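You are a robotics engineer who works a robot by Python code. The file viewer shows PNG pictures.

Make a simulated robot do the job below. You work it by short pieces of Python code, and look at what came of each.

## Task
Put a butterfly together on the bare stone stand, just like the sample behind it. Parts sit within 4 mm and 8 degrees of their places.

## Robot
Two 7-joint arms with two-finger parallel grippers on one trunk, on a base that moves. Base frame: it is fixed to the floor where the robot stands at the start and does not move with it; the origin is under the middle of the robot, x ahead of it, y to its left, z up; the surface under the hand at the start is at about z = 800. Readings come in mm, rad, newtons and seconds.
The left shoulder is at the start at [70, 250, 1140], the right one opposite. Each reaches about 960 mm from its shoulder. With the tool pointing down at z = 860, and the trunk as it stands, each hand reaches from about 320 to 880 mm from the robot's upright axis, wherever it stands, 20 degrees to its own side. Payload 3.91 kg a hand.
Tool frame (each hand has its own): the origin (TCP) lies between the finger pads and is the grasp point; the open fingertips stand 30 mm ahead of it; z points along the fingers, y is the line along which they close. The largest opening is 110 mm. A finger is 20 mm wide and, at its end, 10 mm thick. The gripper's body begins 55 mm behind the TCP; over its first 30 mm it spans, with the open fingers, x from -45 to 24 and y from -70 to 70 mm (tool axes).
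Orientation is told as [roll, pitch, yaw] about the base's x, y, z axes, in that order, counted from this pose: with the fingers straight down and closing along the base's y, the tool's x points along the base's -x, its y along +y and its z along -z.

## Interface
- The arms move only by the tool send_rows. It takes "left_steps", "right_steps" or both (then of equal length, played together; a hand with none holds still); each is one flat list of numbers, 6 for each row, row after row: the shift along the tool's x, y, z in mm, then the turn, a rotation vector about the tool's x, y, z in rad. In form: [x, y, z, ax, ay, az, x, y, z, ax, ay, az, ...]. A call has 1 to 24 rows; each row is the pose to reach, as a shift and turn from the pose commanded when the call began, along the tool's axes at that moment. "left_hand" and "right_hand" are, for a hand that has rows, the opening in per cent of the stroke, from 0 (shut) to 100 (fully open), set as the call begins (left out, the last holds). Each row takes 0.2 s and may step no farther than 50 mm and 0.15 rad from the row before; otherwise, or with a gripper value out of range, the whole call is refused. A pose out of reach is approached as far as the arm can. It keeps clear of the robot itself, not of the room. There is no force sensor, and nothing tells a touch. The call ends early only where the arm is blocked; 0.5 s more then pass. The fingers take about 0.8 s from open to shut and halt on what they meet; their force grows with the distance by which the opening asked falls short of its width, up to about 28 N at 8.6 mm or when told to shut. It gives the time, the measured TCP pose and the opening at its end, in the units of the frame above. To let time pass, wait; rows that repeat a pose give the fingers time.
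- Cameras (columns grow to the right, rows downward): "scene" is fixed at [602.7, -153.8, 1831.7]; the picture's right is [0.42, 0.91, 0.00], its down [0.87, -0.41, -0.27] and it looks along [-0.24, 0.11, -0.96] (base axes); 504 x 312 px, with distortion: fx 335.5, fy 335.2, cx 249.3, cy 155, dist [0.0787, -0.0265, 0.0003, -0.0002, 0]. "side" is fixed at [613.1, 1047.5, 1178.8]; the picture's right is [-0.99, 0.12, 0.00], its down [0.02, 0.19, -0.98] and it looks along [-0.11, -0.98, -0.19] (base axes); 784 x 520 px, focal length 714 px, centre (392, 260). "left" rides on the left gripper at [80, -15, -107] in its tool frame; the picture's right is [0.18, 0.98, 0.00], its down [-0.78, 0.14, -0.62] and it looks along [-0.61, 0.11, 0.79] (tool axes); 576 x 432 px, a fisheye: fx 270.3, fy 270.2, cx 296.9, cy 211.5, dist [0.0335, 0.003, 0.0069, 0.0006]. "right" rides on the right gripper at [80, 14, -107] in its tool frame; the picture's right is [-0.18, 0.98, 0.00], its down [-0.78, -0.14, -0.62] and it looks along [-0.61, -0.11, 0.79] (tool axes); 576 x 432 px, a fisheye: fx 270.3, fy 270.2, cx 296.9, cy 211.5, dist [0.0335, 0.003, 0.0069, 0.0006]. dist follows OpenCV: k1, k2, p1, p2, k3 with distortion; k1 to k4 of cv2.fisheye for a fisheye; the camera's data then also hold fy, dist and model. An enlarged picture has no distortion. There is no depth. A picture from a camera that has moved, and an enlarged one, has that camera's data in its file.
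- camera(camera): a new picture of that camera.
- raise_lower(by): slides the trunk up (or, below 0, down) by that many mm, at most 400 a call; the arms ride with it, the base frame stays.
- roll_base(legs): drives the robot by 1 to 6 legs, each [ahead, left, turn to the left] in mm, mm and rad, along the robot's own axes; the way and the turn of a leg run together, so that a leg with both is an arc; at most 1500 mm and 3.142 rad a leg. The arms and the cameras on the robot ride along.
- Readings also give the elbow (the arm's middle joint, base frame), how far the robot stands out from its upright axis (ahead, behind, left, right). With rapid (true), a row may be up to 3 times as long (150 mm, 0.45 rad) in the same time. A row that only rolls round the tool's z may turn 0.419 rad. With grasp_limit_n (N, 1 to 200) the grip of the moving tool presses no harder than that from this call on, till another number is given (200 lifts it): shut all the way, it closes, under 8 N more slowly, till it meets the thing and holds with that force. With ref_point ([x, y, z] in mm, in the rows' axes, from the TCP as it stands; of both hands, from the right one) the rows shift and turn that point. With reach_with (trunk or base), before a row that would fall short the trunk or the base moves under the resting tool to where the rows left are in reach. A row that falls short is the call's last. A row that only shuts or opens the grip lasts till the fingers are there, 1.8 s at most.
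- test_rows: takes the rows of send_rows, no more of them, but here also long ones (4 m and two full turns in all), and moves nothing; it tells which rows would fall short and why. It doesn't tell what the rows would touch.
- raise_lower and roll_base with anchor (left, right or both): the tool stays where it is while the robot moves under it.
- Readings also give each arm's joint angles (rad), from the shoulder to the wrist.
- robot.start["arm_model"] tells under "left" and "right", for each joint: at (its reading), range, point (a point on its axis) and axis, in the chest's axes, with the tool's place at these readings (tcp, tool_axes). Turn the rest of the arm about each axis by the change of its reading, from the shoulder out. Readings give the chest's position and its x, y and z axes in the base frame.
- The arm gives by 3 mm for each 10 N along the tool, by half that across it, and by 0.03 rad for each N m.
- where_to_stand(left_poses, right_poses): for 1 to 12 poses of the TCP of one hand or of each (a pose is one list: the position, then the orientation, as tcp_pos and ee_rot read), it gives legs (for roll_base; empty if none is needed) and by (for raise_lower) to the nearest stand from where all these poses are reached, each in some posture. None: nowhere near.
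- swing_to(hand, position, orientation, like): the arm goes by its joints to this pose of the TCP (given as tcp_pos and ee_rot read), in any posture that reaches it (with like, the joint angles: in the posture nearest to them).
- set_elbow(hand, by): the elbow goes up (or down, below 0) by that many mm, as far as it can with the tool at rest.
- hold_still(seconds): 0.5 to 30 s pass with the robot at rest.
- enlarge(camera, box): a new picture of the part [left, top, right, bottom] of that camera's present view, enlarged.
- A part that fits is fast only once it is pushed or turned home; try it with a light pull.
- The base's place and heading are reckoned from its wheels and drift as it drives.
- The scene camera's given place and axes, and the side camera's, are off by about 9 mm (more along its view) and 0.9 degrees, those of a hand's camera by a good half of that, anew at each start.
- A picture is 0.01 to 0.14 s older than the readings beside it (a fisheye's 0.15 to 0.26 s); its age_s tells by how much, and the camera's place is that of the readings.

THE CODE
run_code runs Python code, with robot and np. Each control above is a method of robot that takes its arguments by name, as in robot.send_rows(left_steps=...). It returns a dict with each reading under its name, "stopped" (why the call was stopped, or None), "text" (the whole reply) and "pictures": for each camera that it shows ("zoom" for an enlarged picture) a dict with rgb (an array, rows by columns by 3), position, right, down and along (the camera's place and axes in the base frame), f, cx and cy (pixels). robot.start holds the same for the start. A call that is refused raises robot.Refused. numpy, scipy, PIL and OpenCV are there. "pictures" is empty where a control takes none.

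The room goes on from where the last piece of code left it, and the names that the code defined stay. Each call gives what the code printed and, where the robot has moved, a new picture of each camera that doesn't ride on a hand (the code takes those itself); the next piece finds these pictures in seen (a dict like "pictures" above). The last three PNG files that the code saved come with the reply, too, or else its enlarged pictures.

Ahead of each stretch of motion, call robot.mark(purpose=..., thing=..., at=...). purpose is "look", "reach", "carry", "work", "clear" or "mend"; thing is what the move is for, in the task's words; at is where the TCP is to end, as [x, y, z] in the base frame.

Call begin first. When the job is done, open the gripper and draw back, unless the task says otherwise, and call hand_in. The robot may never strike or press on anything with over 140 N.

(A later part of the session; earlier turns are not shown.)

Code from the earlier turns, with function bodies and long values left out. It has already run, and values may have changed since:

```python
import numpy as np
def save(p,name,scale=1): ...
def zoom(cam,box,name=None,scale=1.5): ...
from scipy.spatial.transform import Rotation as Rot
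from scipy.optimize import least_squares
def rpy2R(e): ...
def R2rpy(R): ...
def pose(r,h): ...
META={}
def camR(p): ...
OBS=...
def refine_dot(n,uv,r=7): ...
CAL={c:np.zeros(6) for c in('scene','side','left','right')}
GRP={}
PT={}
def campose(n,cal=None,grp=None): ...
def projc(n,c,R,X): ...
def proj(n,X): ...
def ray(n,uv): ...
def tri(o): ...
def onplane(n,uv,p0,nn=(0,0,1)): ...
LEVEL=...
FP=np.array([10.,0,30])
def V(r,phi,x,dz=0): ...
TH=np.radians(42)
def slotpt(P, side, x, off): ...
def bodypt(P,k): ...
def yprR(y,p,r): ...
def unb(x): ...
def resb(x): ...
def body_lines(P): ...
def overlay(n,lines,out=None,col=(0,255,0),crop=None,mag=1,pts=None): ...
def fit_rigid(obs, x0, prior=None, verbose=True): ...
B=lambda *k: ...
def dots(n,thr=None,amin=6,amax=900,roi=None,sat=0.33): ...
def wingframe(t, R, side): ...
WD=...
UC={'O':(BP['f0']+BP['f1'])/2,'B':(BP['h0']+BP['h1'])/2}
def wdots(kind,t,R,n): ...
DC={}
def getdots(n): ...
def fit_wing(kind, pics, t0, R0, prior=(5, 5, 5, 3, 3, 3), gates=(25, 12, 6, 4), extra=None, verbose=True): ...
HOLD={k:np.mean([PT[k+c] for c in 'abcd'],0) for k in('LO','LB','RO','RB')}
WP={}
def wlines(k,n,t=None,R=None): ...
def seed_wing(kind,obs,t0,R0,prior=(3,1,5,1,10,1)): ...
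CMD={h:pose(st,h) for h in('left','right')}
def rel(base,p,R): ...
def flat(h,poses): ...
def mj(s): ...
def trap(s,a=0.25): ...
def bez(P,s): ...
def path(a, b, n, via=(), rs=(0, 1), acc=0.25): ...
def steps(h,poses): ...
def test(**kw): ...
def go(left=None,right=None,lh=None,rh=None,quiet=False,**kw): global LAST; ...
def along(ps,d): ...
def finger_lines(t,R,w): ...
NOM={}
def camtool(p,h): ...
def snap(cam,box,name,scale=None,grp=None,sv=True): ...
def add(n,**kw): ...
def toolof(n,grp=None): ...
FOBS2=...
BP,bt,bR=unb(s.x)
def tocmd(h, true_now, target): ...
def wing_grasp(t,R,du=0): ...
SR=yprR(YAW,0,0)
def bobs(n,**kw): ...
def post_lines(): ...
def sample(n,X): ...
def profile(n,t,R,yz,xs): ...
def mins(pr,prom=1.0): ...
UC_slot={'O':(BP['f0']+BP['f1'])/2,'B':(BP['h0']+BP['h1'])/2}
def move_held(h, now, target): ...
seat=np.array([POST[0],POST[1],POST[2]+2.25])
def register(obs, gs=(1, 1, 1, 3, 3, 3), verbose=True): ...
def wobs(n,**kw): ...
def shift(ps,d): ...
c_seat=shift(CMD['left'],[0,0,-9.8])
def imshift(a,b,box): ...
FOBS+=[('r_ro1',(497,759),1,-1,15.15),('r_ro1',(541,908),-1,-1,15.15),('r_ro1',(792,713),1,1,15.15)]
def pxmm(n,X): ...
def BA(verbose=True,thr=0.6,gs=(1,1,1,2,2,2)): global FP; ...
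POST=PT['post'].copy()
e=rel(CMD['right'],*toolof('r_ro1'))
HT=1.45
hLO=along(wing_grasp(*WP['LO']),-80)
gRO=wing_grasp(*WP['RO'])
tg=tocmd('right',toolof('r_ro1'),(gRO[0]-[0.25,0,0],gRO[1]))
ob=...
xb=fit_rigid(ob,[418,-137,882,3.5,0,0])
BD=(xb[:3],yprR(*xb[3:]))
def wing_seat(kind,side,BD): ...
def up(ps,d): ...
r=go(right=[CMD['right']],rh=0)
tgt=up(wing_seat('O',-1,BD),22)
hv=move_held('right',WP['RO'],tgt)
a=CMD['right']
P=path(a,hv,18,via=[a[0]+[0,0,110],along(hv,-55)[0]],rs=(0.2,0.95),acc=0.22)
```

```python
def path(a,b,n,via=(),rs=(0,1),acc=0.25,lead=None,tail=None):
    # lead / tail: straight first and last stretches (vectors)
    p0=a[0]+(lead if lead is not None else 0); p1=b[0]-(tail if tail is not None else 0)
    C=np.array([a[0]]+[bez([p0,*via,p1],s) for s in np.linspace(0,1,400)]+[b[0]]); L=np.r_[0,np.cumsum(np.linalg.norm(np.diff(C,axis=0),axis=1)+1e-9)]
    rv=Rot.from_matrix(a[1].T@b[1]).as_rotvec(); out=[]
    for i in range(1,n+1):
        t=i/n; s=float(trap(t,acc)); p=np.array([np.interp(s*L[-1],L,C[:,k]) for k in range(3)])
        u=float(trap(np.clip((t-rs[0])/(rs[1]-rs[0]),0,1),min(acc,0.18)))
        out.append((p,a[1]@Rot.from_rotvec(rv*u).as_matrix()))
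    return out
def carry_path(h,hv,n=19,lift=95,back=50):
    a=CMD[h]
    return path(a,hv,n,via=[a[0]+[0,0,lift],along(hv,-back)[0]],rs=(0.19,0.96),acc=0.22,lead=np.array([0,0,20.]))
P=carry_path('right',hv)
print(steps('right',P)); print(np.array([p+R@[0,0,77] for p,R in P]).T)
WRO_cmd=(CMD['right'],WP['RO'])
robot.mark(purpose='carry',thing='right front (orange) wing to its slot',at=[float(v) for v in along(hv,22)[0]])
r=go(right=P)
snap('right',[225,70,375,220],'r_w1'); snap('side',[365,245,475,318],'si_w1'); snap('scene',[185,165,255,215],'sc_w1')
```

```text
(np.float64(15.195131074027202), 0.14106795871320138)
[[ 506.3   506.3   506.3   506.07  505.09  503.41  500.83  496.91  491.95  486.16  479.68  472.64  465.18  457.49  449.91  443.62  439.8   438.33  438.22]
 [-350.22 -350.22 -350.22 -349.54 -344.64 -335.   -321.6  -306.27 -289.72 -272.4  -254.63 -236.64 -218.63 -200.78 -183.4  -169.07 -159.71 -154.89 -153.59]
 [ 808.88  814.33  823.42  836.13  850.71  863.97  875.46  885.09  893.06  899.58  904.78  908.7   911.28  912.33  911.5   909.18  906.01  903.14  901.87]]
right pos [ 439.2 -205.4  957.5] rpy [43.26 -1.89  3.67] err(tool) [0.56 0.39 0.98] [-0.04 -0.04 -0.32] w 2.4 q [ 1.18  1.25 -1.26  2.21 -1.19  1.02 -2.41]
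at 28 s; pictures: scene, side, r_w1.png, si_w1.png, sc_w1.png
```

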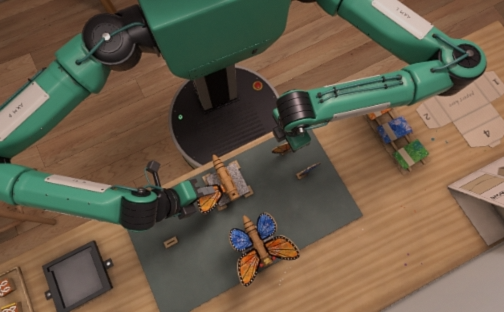

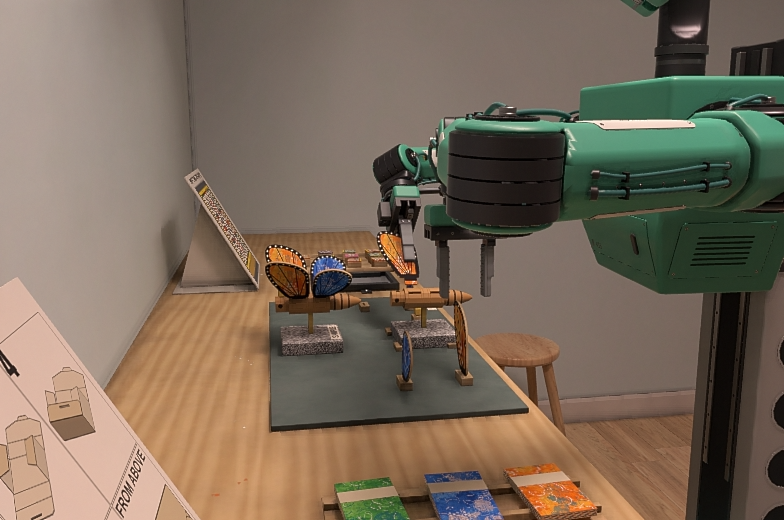

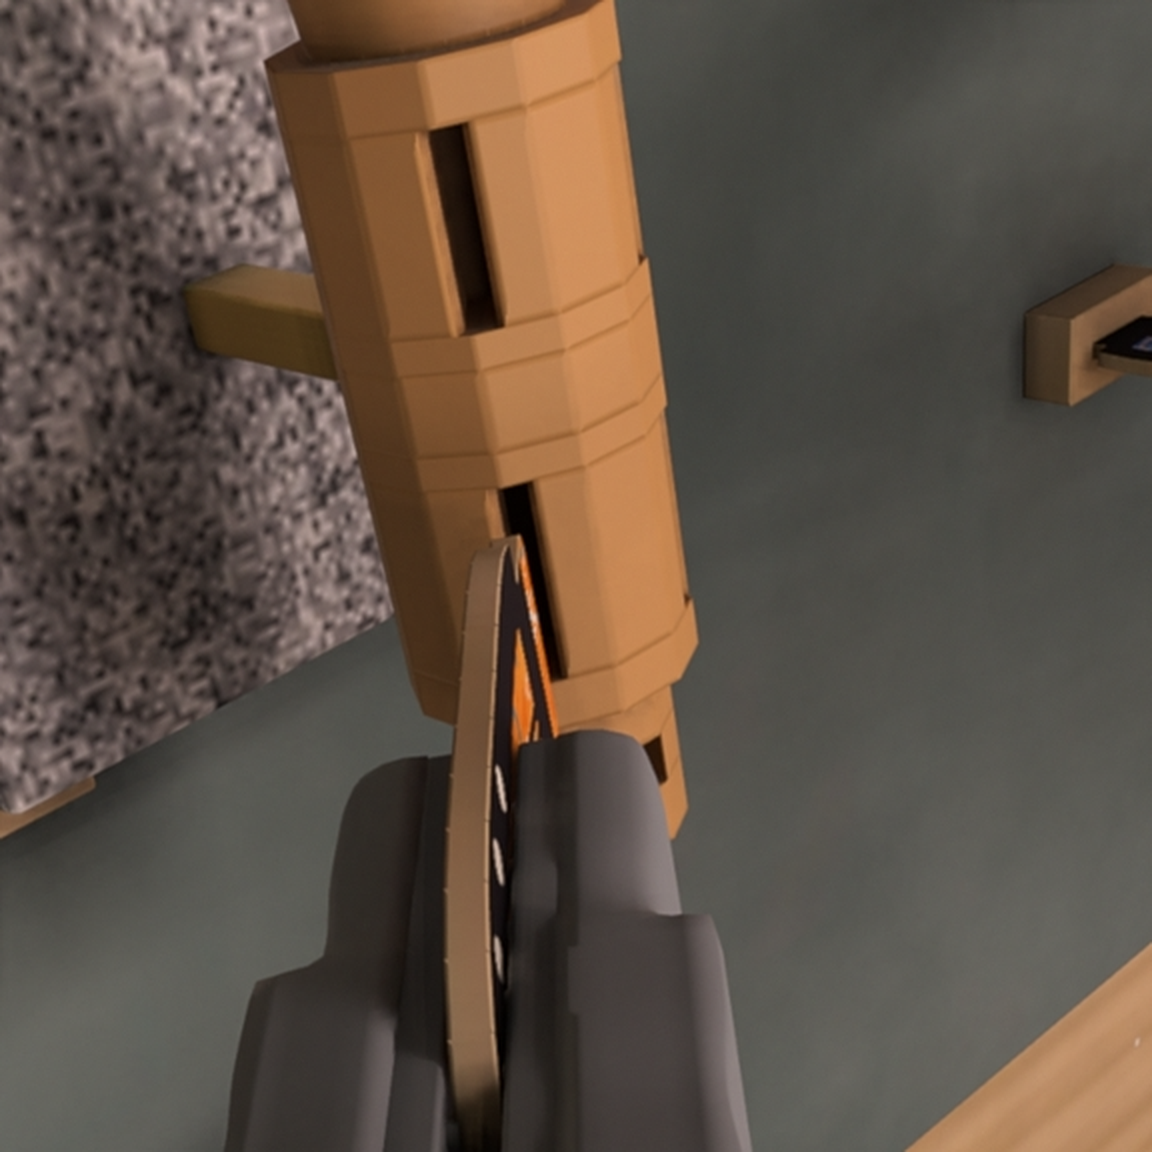

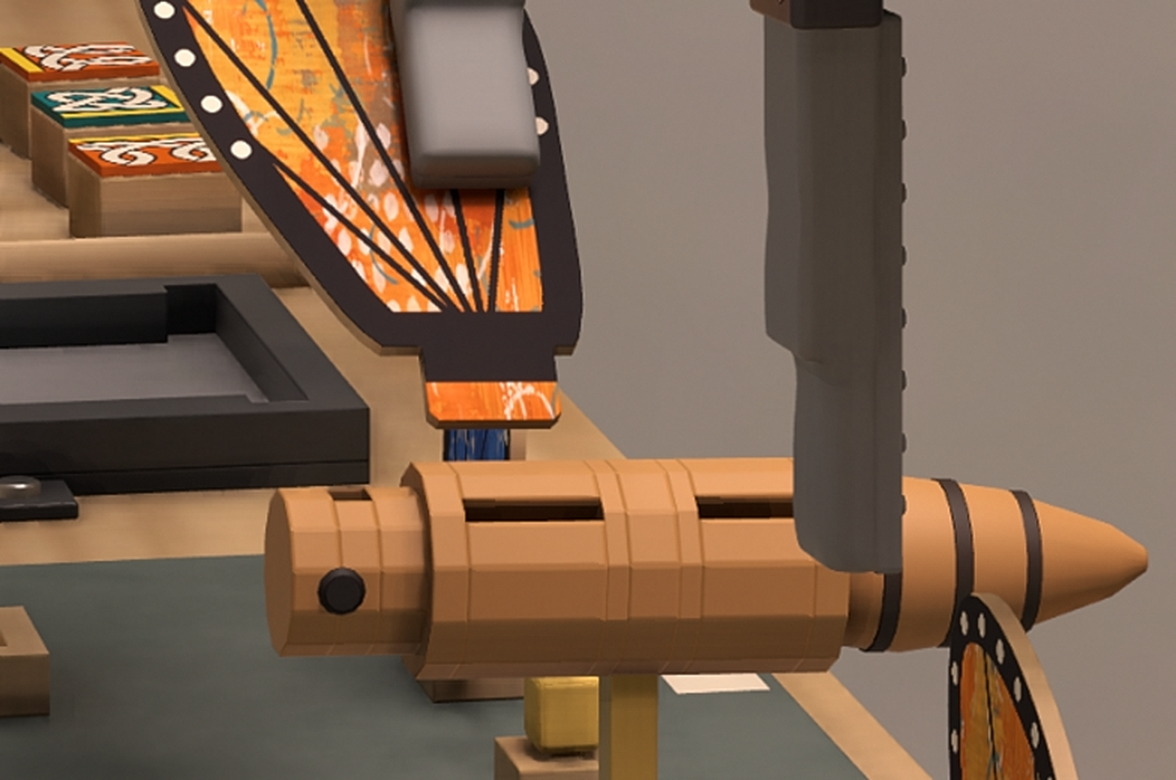

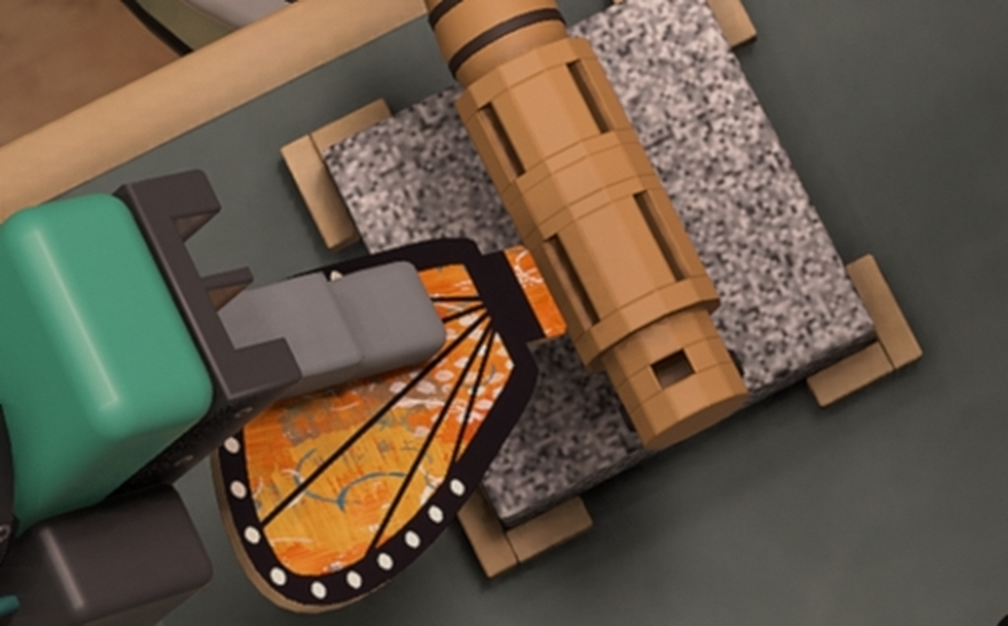

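```python
snap('side',[360,225,470,310],'si_w1b',sv=False)
W1=fit_wing('O',['si_w1b','sc_w1','si_w1'],*tgt,prior=(3,3,3,2,2,2),gates=(14,6,4))[:2]
def inframe(F,X): return (np.array(X)-F[0])@F[1]
print('wing rel seat',rel(wing_seat('O',-1,BD),*W1)[:3],np.degrees(rel(wing_seat('O',-1,BD),*W1)[3:]))
def onwing(n,uv,W):
    c,_=campose(n); sg=np.sign((c-W[0])@W[1][:,1]); return inframe(W,onplane(n,uv,W[0]+sg*HT*W[1][:,1],W[1][:,1]))
for nm,n,uv in[('stripe front','si_w1',(426,382)),('stripe rear','si_w1',(557,381)),('tip front side','si_w1',(430,414)),('tip front','si_w1',(437,421)),('tip rear','si_w1',(554,420)),('tip rear side','si_w1',(560,412)),('sh front','si_w1',(423,347)),('sh rear','si_w1',(555,346)),
 ('stripe front','sc_w1',(546,338)),('stripe rear','sc_w1',(504,251)),('tip front side','sc_w1',(562,334)),('tip front','sc_w1',(565,328)),('tip rear','sc_w1',(527,249)),('tip rear side','sc_w1',(521,246))]:
    print(nm,n,onwing(n,uv,W1))
register([(n,BD[0]+BD[1]@X,uv) for X,n,uv in bobs('r_w1',RH3=(470,123),RH4=(419,133),RH2=(506,327),RH1=(455,336),RF3=(534,481),RF4=(487,489),RF2=(569,676),T_xt0_m15=(513,38),T_xt0_m45=(418,62),T_xt0_m75=(330,69),T_xt1_m15=(619,712),T_xt1_15=(683,681),T_p0_m15=(565,349),T_p1_m15=(578,433),T_p0_m45=(479,370),T_p1_m45=(496,453),ATR=(641,744))]+wobs('r_w1',LBa=(1071,319),LBd=(1070,405)))
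def tab_lines(kind,W,v0=6.0,hl=None):
    hl=hl or {'O':10.7,'B':8.7}[kind]; L=[]
    for w in(HT,-HT): L.append((W[0]+np.array([[-hl,w,19],[-hl,w,v0+1.2],[-hl+1.2,w,v0],[hl-1.2,w,v0],[hl,w,v0+1.2],[hl,w,19]])@W[1].T,(0,255,255)))
    return L
for n in('si_w1','sc_w1','r_w1'): overlay(n,[BD[0]+l@BD[1].T for l in body_lines(BP)]+tab_lines('O',W1)+[np.array([p]) for p in wdots('O',*W1,n)])
```

```text
O t [ 436.92 -149.68  898.68] ypr [ 4.02 -2.17 43.36] dx [-0.07  0.42 -0.27  0.03 -0.01  0.92]
    si_w1b 11 mean [-0.78  0.08] rms 0.93
    sc_w1 10 mean [-0.46 -2.52] rms 2.62
    si_w1 5 mean [-0.81  0.1 ] rms 0.89
wing rel seat [-0.07  0.42 21.73] [ 0.03 -0.01  0.92]
stripe front si_w1 [11.6   1.45 12.73]
stripe rear si_w1 [-10.32   1.45  12.83]
tip front side si_w1 [11.6   1.45  6.65]
tip front si_w1 [10.58  1.45  5.32]
tip rear si_w1 [-8.94  1.45  5.4 ]
tip rear side si_w1 [-10.12   1.45   6.92]
sh front si_w1 [11.37  1.45 19.42]
sh rear si_w1 [-10.79   1.45  19.53]
stripe front sc_w1 [12.16  1.45 13.1 ]
stripe rear sc_w1 [-9.69  1.45 12.43]
tip front side sc_w1 [12.22  1.45  7.94]
tip front sc_w1 [11.07  1.45  6.19]
tip rear sc_w1 [-8.88  1.45  5.49]
tip rear side sc_w1 [-9.9   1.45  6.78]
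reg [-1.78 -1.42 -0.74  2.81  5.02 -2.11] [[-4.0, 0.3], [0.8, -0.1], [-2.6, -0.2], [4.9, -0.4], [-2.6, -1.1], [3.0, -1.0], [-1.4, 1.1], [0.7, -0.8], [0.8, -2.5], [0.7, 3.1], [5.9, -0.2], [-3.0, -1.8], [0.3, 1.3], [0.8, -0.8], [0.3, 1.5], [-0.9, 0.1], [-26.1, 20.6], [0.3, 0.5], [0.5, -0.8]]
at 28 s; pictures: ov_si_w1.png, ov_sc_w1.png, ov_r_w1.png
```

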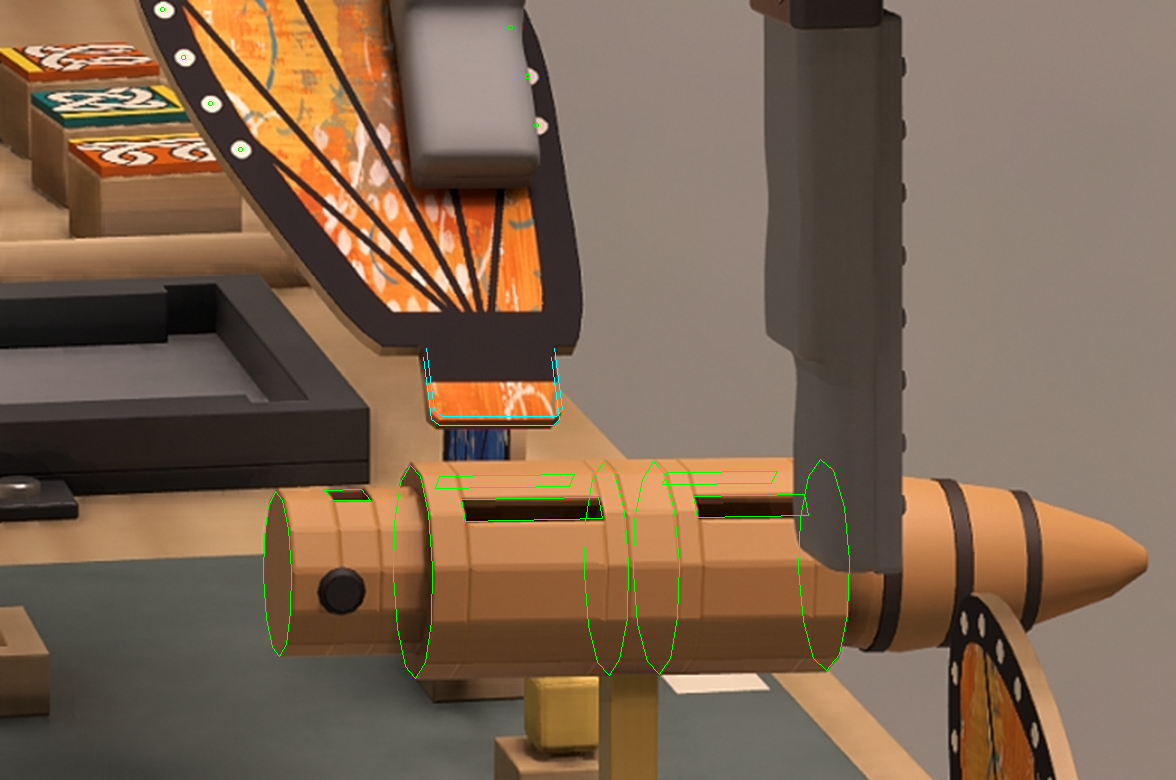

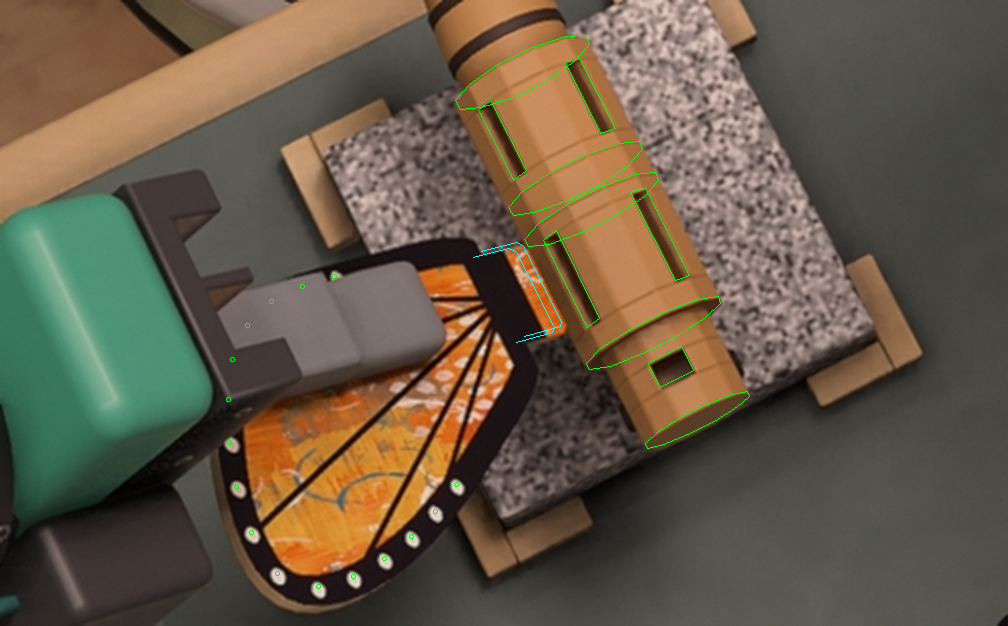

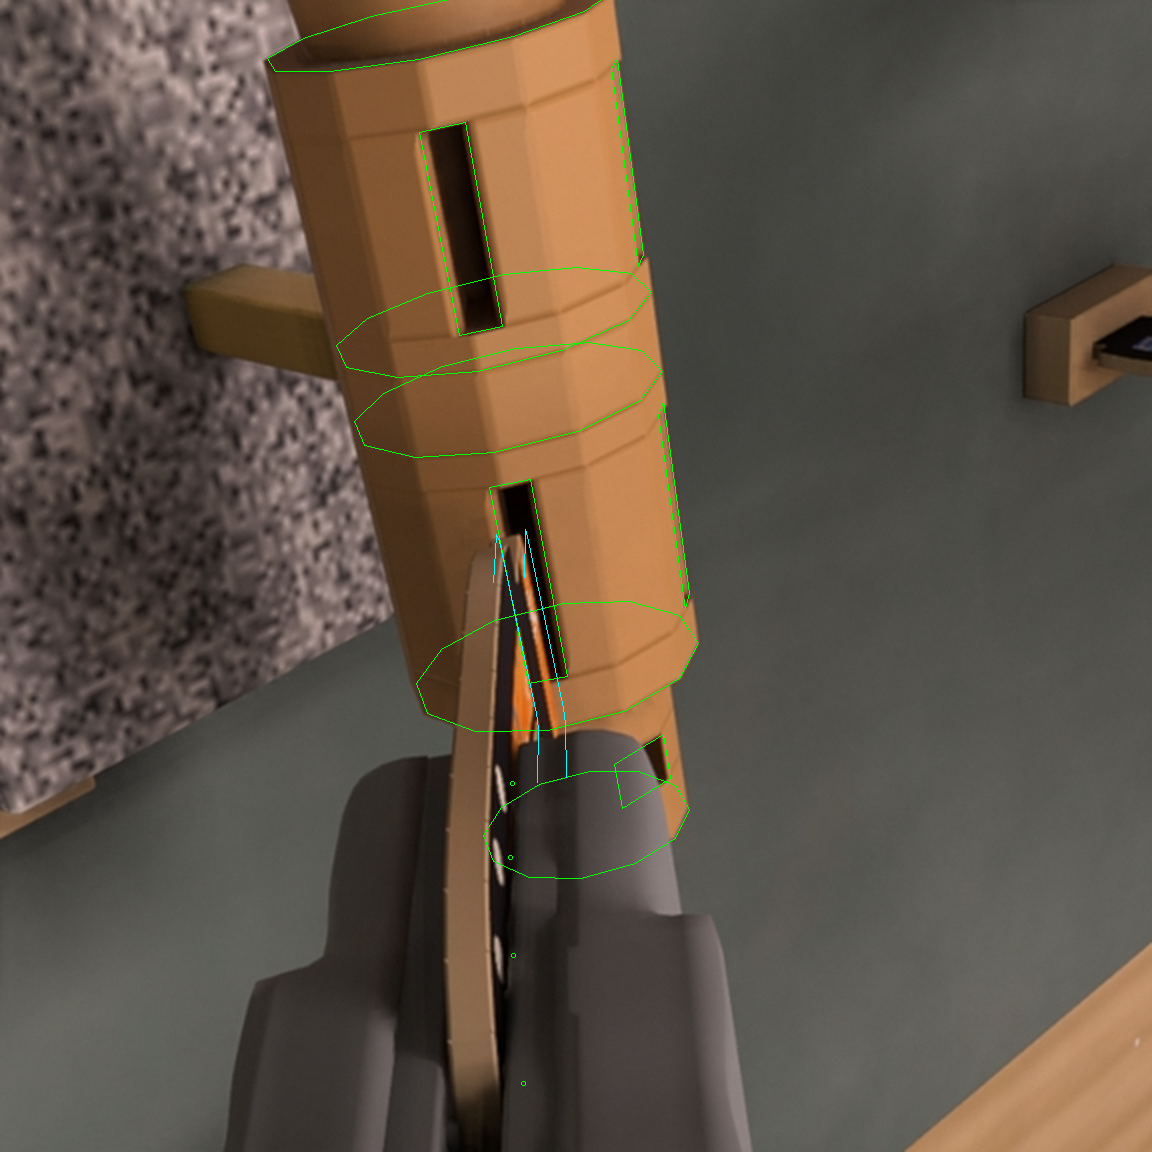

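```python
UC['O']+=0.6; UC['B']+=0.5
for k in WP: WP[k]=(WP[k][0]+WP[k][1][:,0]*{'O':.6,'B':.5}[k[1]],WP[k][1])
W1=(W1[0]+W1[1][:,0]*.6,W1[1])
def box_at(cam,X,half):
    # box of the camera's own picture around world point X (as last seen)
    p=robot.camera(camera=cam)['pictures'][cam]; R=camR(p); d=CAL[cam]; c=np.array(p['position'])+R@d[:3]; R=R@Rot.from_rotvec(d[3:]*1e-3).as_matrix()
    q=(X-c)@R
    if cam in NOM:
        th=np.arctan2(np.hypot(q[0],q[1]),q[2]); k=p['dist']; td=th*(1+k[0]*th**2+k[1]*th**4+k[2]*th**6+k[3]*th**8); uv=q[:2]/np.hypot(q[0],q[1])*td*p['f']+[p['cx'],p['cy']]
    else:
        xy=q[:2]/q[2]; r2=xy@xy; k=p.get('dist',[0,0]); uv=xy*(1+k[0]*r2+k[1]*r2*r2)*p['f']+[p['cx'],p['cy']]
    hx,hy=(half,half) if np.isscalar(half) else half
    return [uv[0]-hx,uv[1]-hy,uv[0]+hx,uv[1]+hy]
snap('right',box_at('right',W1[0]+W1[1]@[-3,0,12],40),'r_w1z')
```

```text
at 28 s; pictures: r_w1z.png
```

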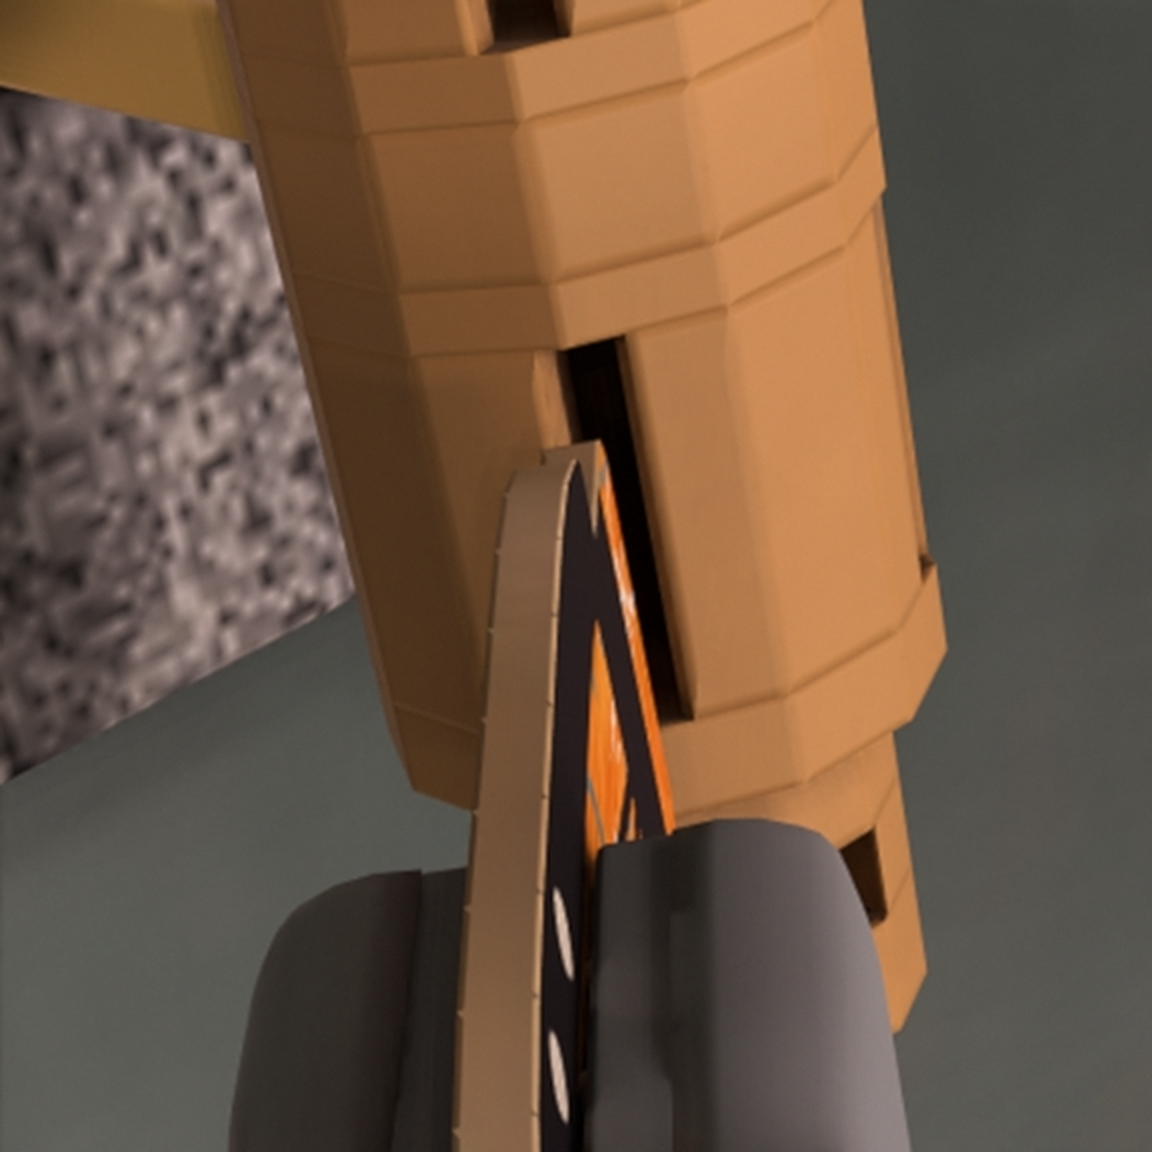

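```python
BP.update(up=-2.42,lo=2.42)
def register(obs,gs=(1,1,1,3,3,3),verbose=True):
    g=META[obs[0][0]]['grp']; sg=[np.hypot(1,0.12*pxmm(n,X)) for n,X,uv in obs]
    def r(x):
        G=dict(GRP);G[g]=x
        return np.concatenate([(projc(n,*campose(n,CAL,G),X)[0]-uv)/s for (n,X,uv),s in zip(obs,sg)]+[x/np.array(gs)])
    s=least_squares(r,np.zeros(6),loss='soft_l1',f_scale=1.5); GRP[g]=s.x
    if verbose: print('reg',s.x,[tuple((proj(n,X)[0]-uv).round(0).tolist()) for n,X,uv in obs])
def onbody(n,**kw): return [(n,BD[0]+BD[1]@X,uv) for X,n,uv in bobs(n,**kw)]
register(onbody('r_w1',RH3=(470,123),RH4=(416,133),RH2=(506,327),RH1=(452,336),T_xt0_m15=(513,38),T_xt0_m45=(418,62))+wobs('r_w1',LBa=(1071,319),LBd=(1070,405))
 +onbody('r_w1z',RF3=(636,334),RF4=(533,352),RF2=(695,718),T_p0_m15=(689,79),T_p0_m45=(521,119),T_p1_m15=(717,243),T_p1_m45=(552,284),T_f0_m15=(728,304),T_f1_m15=(787,695),T_xt1_m15=(803,783),T_xt1_15=(913,720),T_xt1_45=(947,649)))
HL={'O':10.95,'B':9.0}
def wpts(kind,obs,lines=()):
    # obs: (pic, wing-frame point, uv); lines: (pic, A, B, uv) = uv lies on the projected line AB
    def f(t,R):
        o=[(proj(n,t+R@np.array(X,float))[0]-uv)/np.hypot(1,0.08*pxmm(n,t)) for n,X,uv in obs]
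        for n,A,Bq,uv in lines:
            a,b=proj(n,t+np.array([A,Bq],float)@R.T); d=(b-a)/np.linalg.norm(b-a); e=np.array(uv)-a
            o.append(np.array([d[0]*e[1]-d[1]*e[0]])/np.hypot(1,0.08*pxmm(n,t)))
        return np.concatenate(o)
    return f
def dot(kind,i,w): return (WD[kind][i,0]-UC[kind],w,WD[kind][i,1])
h=HL['O']
ex=wpts('O',[('r_w1z',(-h,HT,6.8),(599,440)),('r_w1z',(-h,-HT,6.8),(543,449)),('r_w1z',(-h,HT,12.8),(599,487)),('r_w1z',dot('O',0,HT),(563,933)),('r_w1z',dot('O',1,HT),(559,1076)),('r_w1',dot('O',2,HT),(499,959)),
 ('si_w1',(h,HT,12.8),(426,382)),('si_w1',(-h,HT,12.8),(557,381)),('sc_w1',(h,HT,12.8),(546,338)),('sc_w1',(-h,HT,12.8),(504,251))],
 [('r_w1z',(-h,HT,5.4),(h,HT,5.4),(668,800)),('r_w1z',(-h,HT,5.4),(h,HT,5.4),(627,560))])
W1=fit_wing('O',['si_w1b','sc_w1'],*W1,prior=(3,3,3,2,2,2),gates=(6,),extra=ex)[:2]
print(ex(*W1).round(1))
def report(kind,side,W):
    S=wing_seat(kind,side,BD); e=rel(S,*W); print('origin',e[:3],'deg',np.degrees(e[3:]),'tip corners',[inframe(S,W[0]+W[1]@[u,0,5.4]) for u in(-HL[kind],HL[kind])])
report('O',-1,W1)
def tab_lines(kind,W,v0=5.4):
    hl=HL[kind]; L=[]
    for w in(HT,-HT): L.append((W[0]+np.array([[-hl,w,19.5],[-hl,w,v0+1.4],[-hl+1.2,w,v0],[hl-1.2,w,v0],[hl,w,v0+1.4],[hl,w,19.5]])@W[1].T,(0,255,255)))
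    return L
def show(kind,W,pics):
    for n in pics: overlay(n,[BD[0]+l@BD[1].T for l in body_lines(BP)]+tab_lines(kind,W)+[np.array([p]) for p in wdots(kind,*W,n)])
show('O',W1,['r_w1z'])
```

```text
reg [-1.88 -1.38 -0.67  2.43  3.27 -1.61] [(-2.0, -0.0), (1.0, 0.0), (-1.0, -0.0), (5.0, -0.0), (1.0, -1.0), (1.0, -2.0), (0.0, 0.0), (0.0, -1.0), (-10.0, -1.0), (4.0, -2.0), (1.0, -2.0), (-1.0, 3.0), (0.0, 4.0), (-3.0, -2.0), (-0.0, -2.0), (-3.0, 4.0), (1.0, -3.0), (0.0, 2.0), (-2.0, 1.0), (1.0, 4.0)]
O t [ 437.67 -150.11  898.33] ypr [ 4.6  -2.73 43.39] dx [ 0.11 -0.61  0.05  0.06 -0.01  0.8 ]
    si_w1b 11 mean [-1.33  0.44] rms 1.59
    sc_w1 10 mean [-0.95 -1.82] rms 2.31
[-0.2 -0.2 -0.1  1.  -1.2 -0.7  0.2 -0.3  0.4  0.1  1.6  1.  -0.7  0.7 -1.1  2.1 -1.5 -1.2 -4.2 -0.2  6.9  0.4]
origin [ 0.65 -0.18 21.78] deg [ 0.08 -0.02  1.72] tip corners [array([-10.3 ,  -0.51,  27.18]), array([11.59,  0.15, 27.19])]
at 28 s; pictures: ov_r_w1z.png
```

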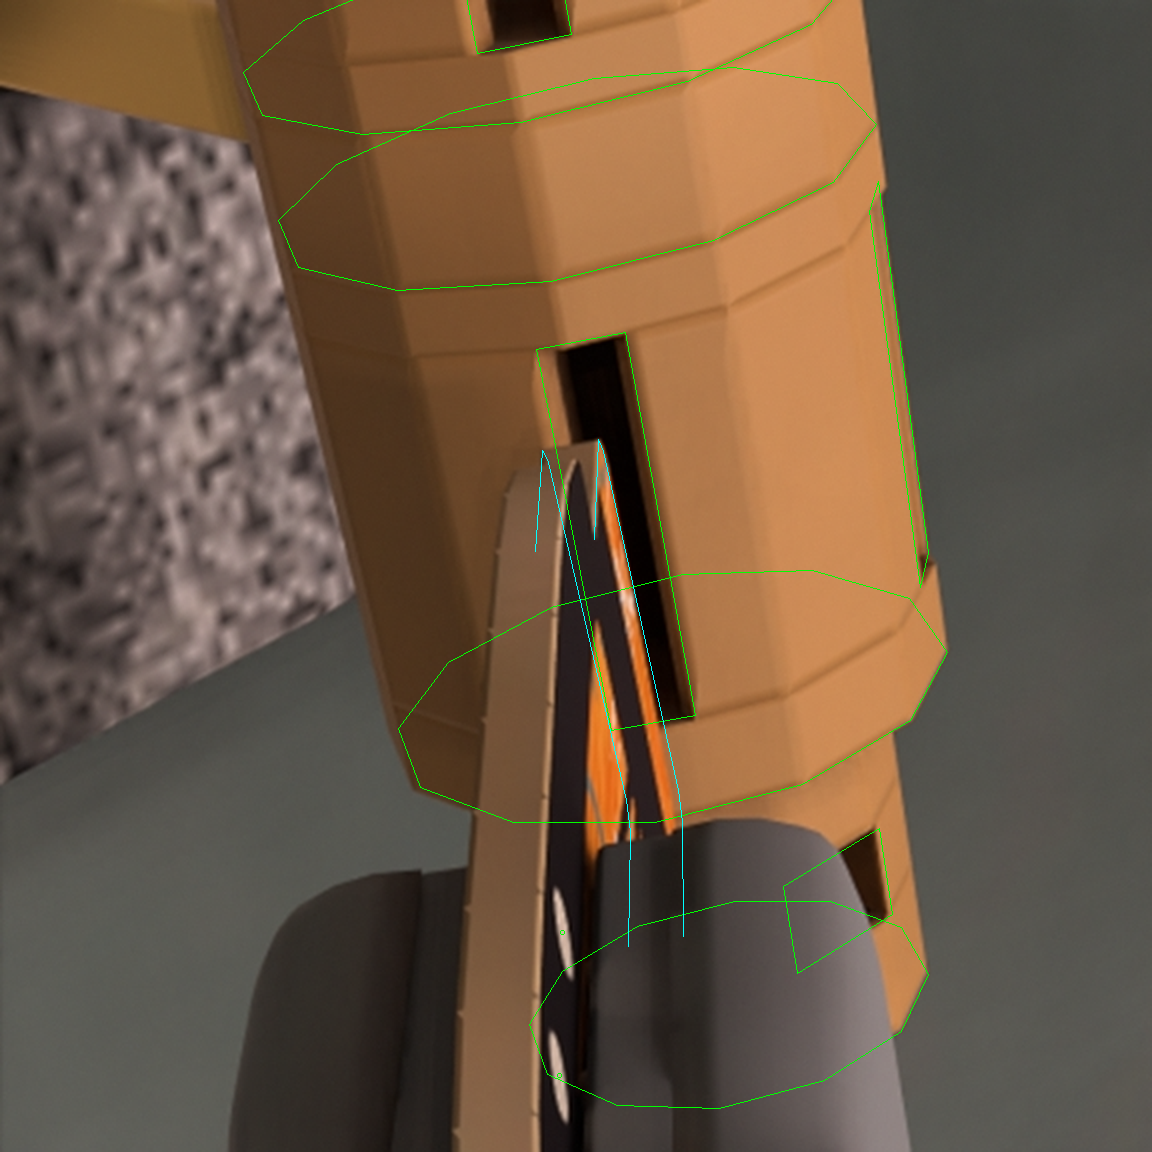

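```python
def fromrel(S,p,deg=(0,0,0)): return S[0]+S[1]@np.array(p,float),S[1]@Rot.from_rotvec(np.radians(deg)).as_matrix()
S=wing_seat('O',-1,BD)
now=fromrel(S,[0.65,-0.6,21.78],[0,0,0.6])
W2=up(S,12.3)
tg=move_held('right',now,W2)
r=go(right=path(CMD['right'],tg,3))
snap('right',box_at('right',W2[0]+W2[1]@[-3,0,12],40),'r_w2z'); snap('side',[365,245,475,318],'si_w2',sv=False); snap('scene',[200,172,252,206],'sc_w2',sv=False)
show('O',W2,['si_w2','sc_w2'])
```

```text
right pos [ 439.  -200.9  951.8] rpy [43.14 -1.03  3.04] err(tool) [-0.   -0.85 -1.26] [0.09 0.15 0.13] w 2.4 q [ 1.18  1.23 -1.27  2.22 -1.21  1.01 -2.38]
at 29 s; pictures: scene, side, r_w2z.png, ov_si_w2.png, ov_sc_w2.png
```

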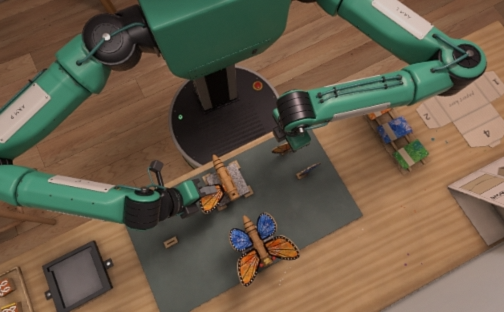

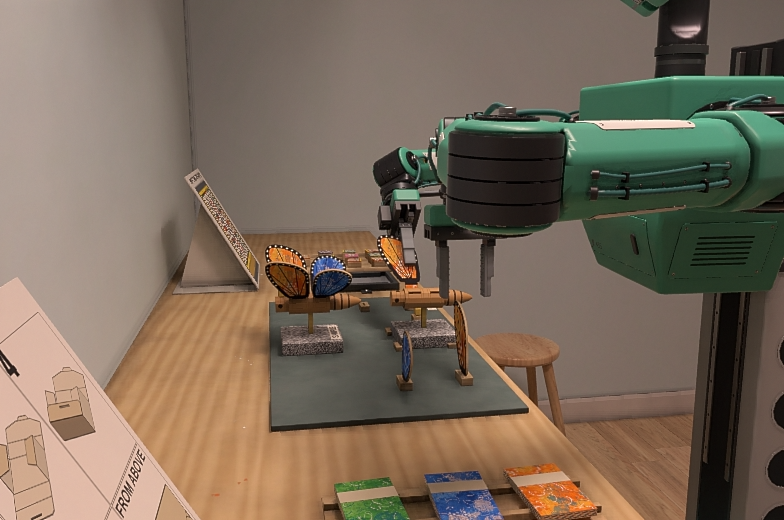

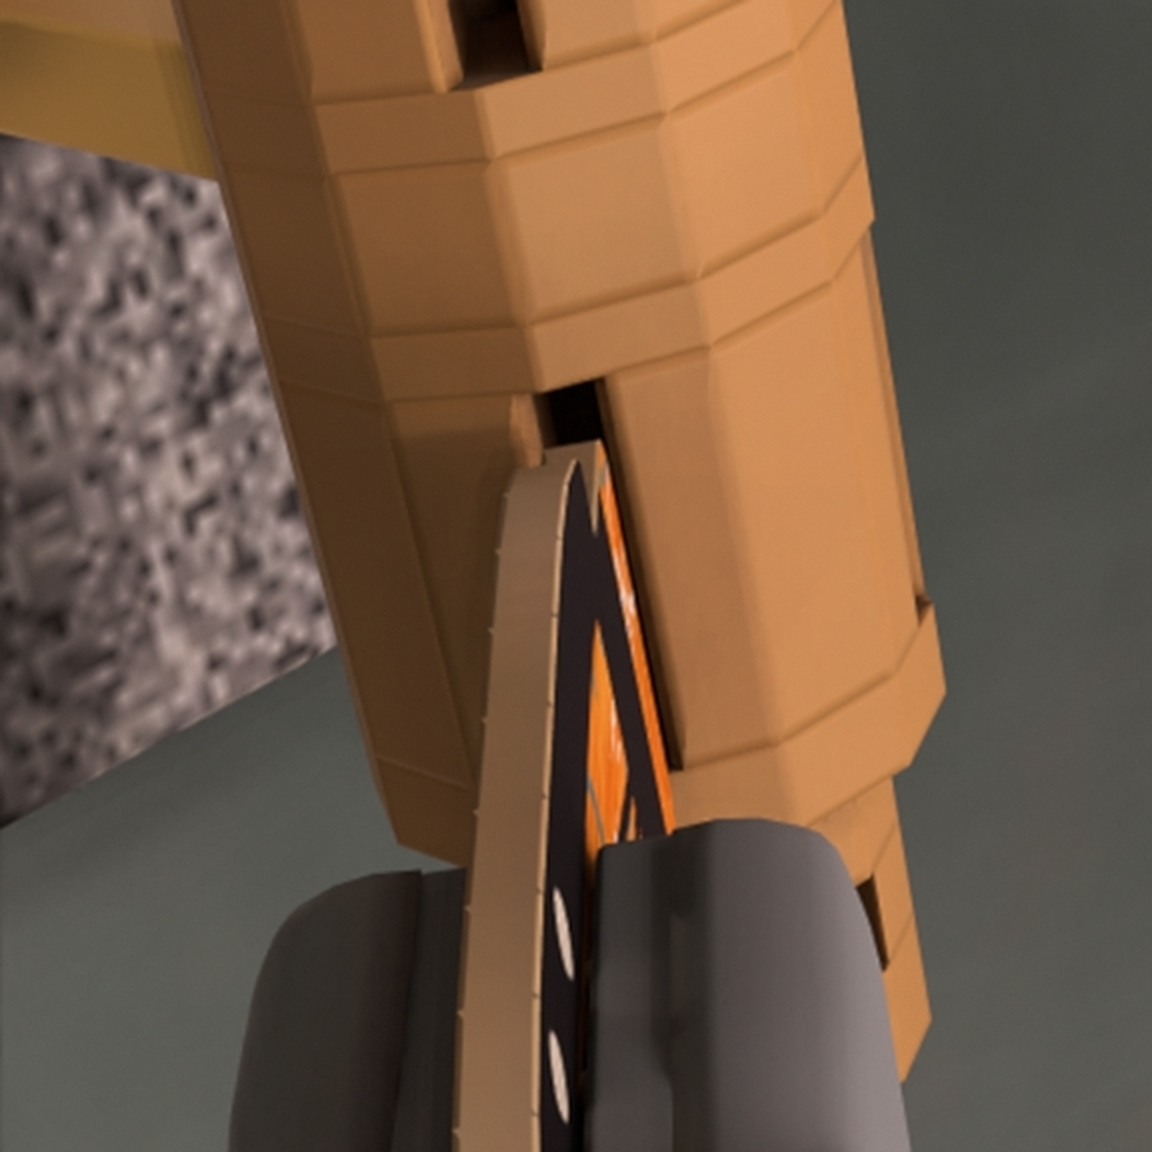

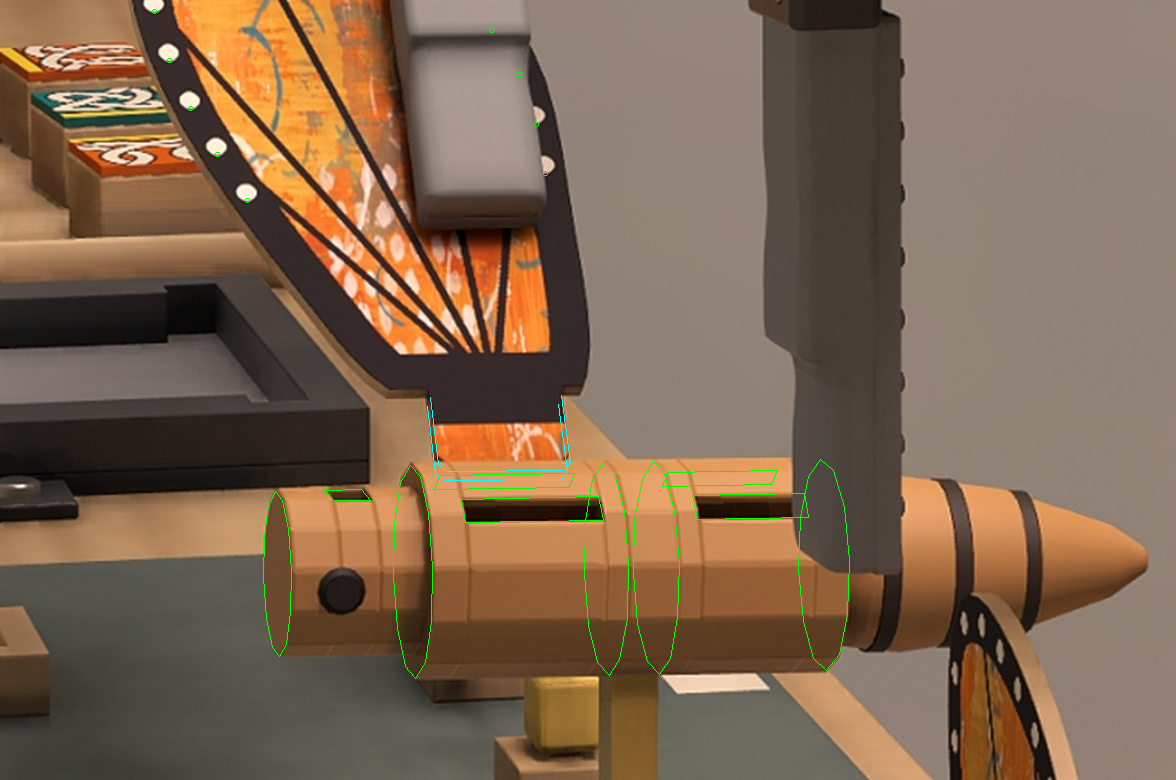

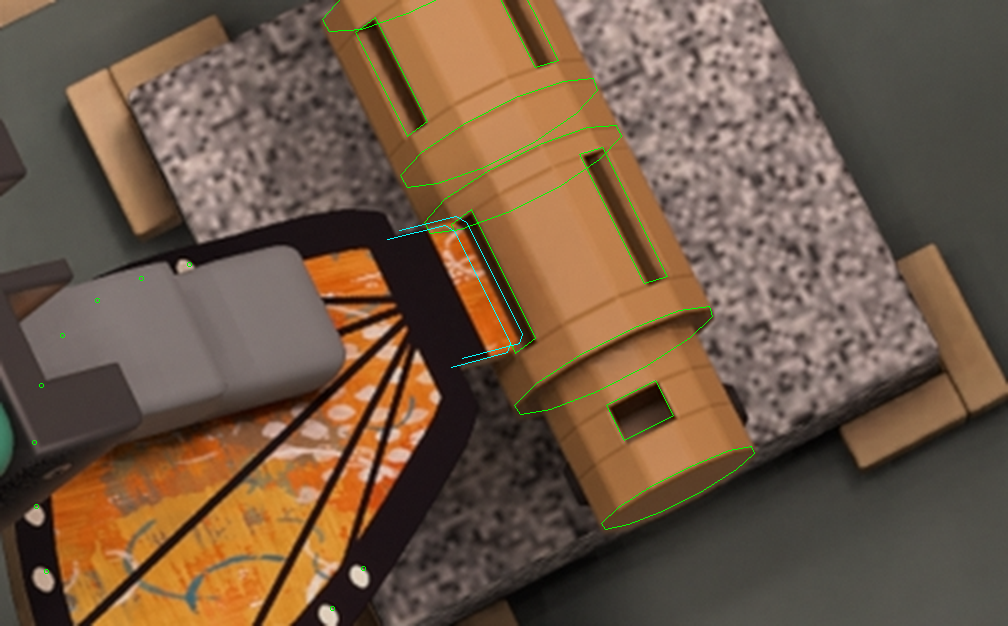

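```python
robot.mark(purpose='work',thing='push the right front wing into its slot',at=[float(v) for v in along(CMD['right'],13)[0]])
cW=along(CMD['right'],12.3)
r=go(right=path(CMD['right'],along(cW,-5.8),3))
snap('right',box_at('right',W2[0]+W2[1]@[-3,0,6],40),'r_w3z'); snap('side',[365,245,475,318],'si_w3',sv=False); snap('scene',[200,172,252,206],'sc_w3',sv=False)
show('O',up(S,5.8),['si_w3','sc_w3'])
print('body',imshift('si_w2','si_w3',(270,480,780,680)),imshift('sc_w2','sc_w3',(540,20,780,540)))
```

```text
right pos [ 438.9 -193.4  947.4] rpy [43.09 -1.09  3.15] err(tool) [-0.2   1.59  0.58] [0.14 0.19 0.01] w 2.4 q [ 1.17  1.22 -1.27  2.22 -1.23  1.   -2.37]
body [0.31 1.46] [ 1.05 -0.39]
at 30 s; pictures: scene, side, r_w3z.png, ov_si_w3.png, ov_sc_w3.png
```

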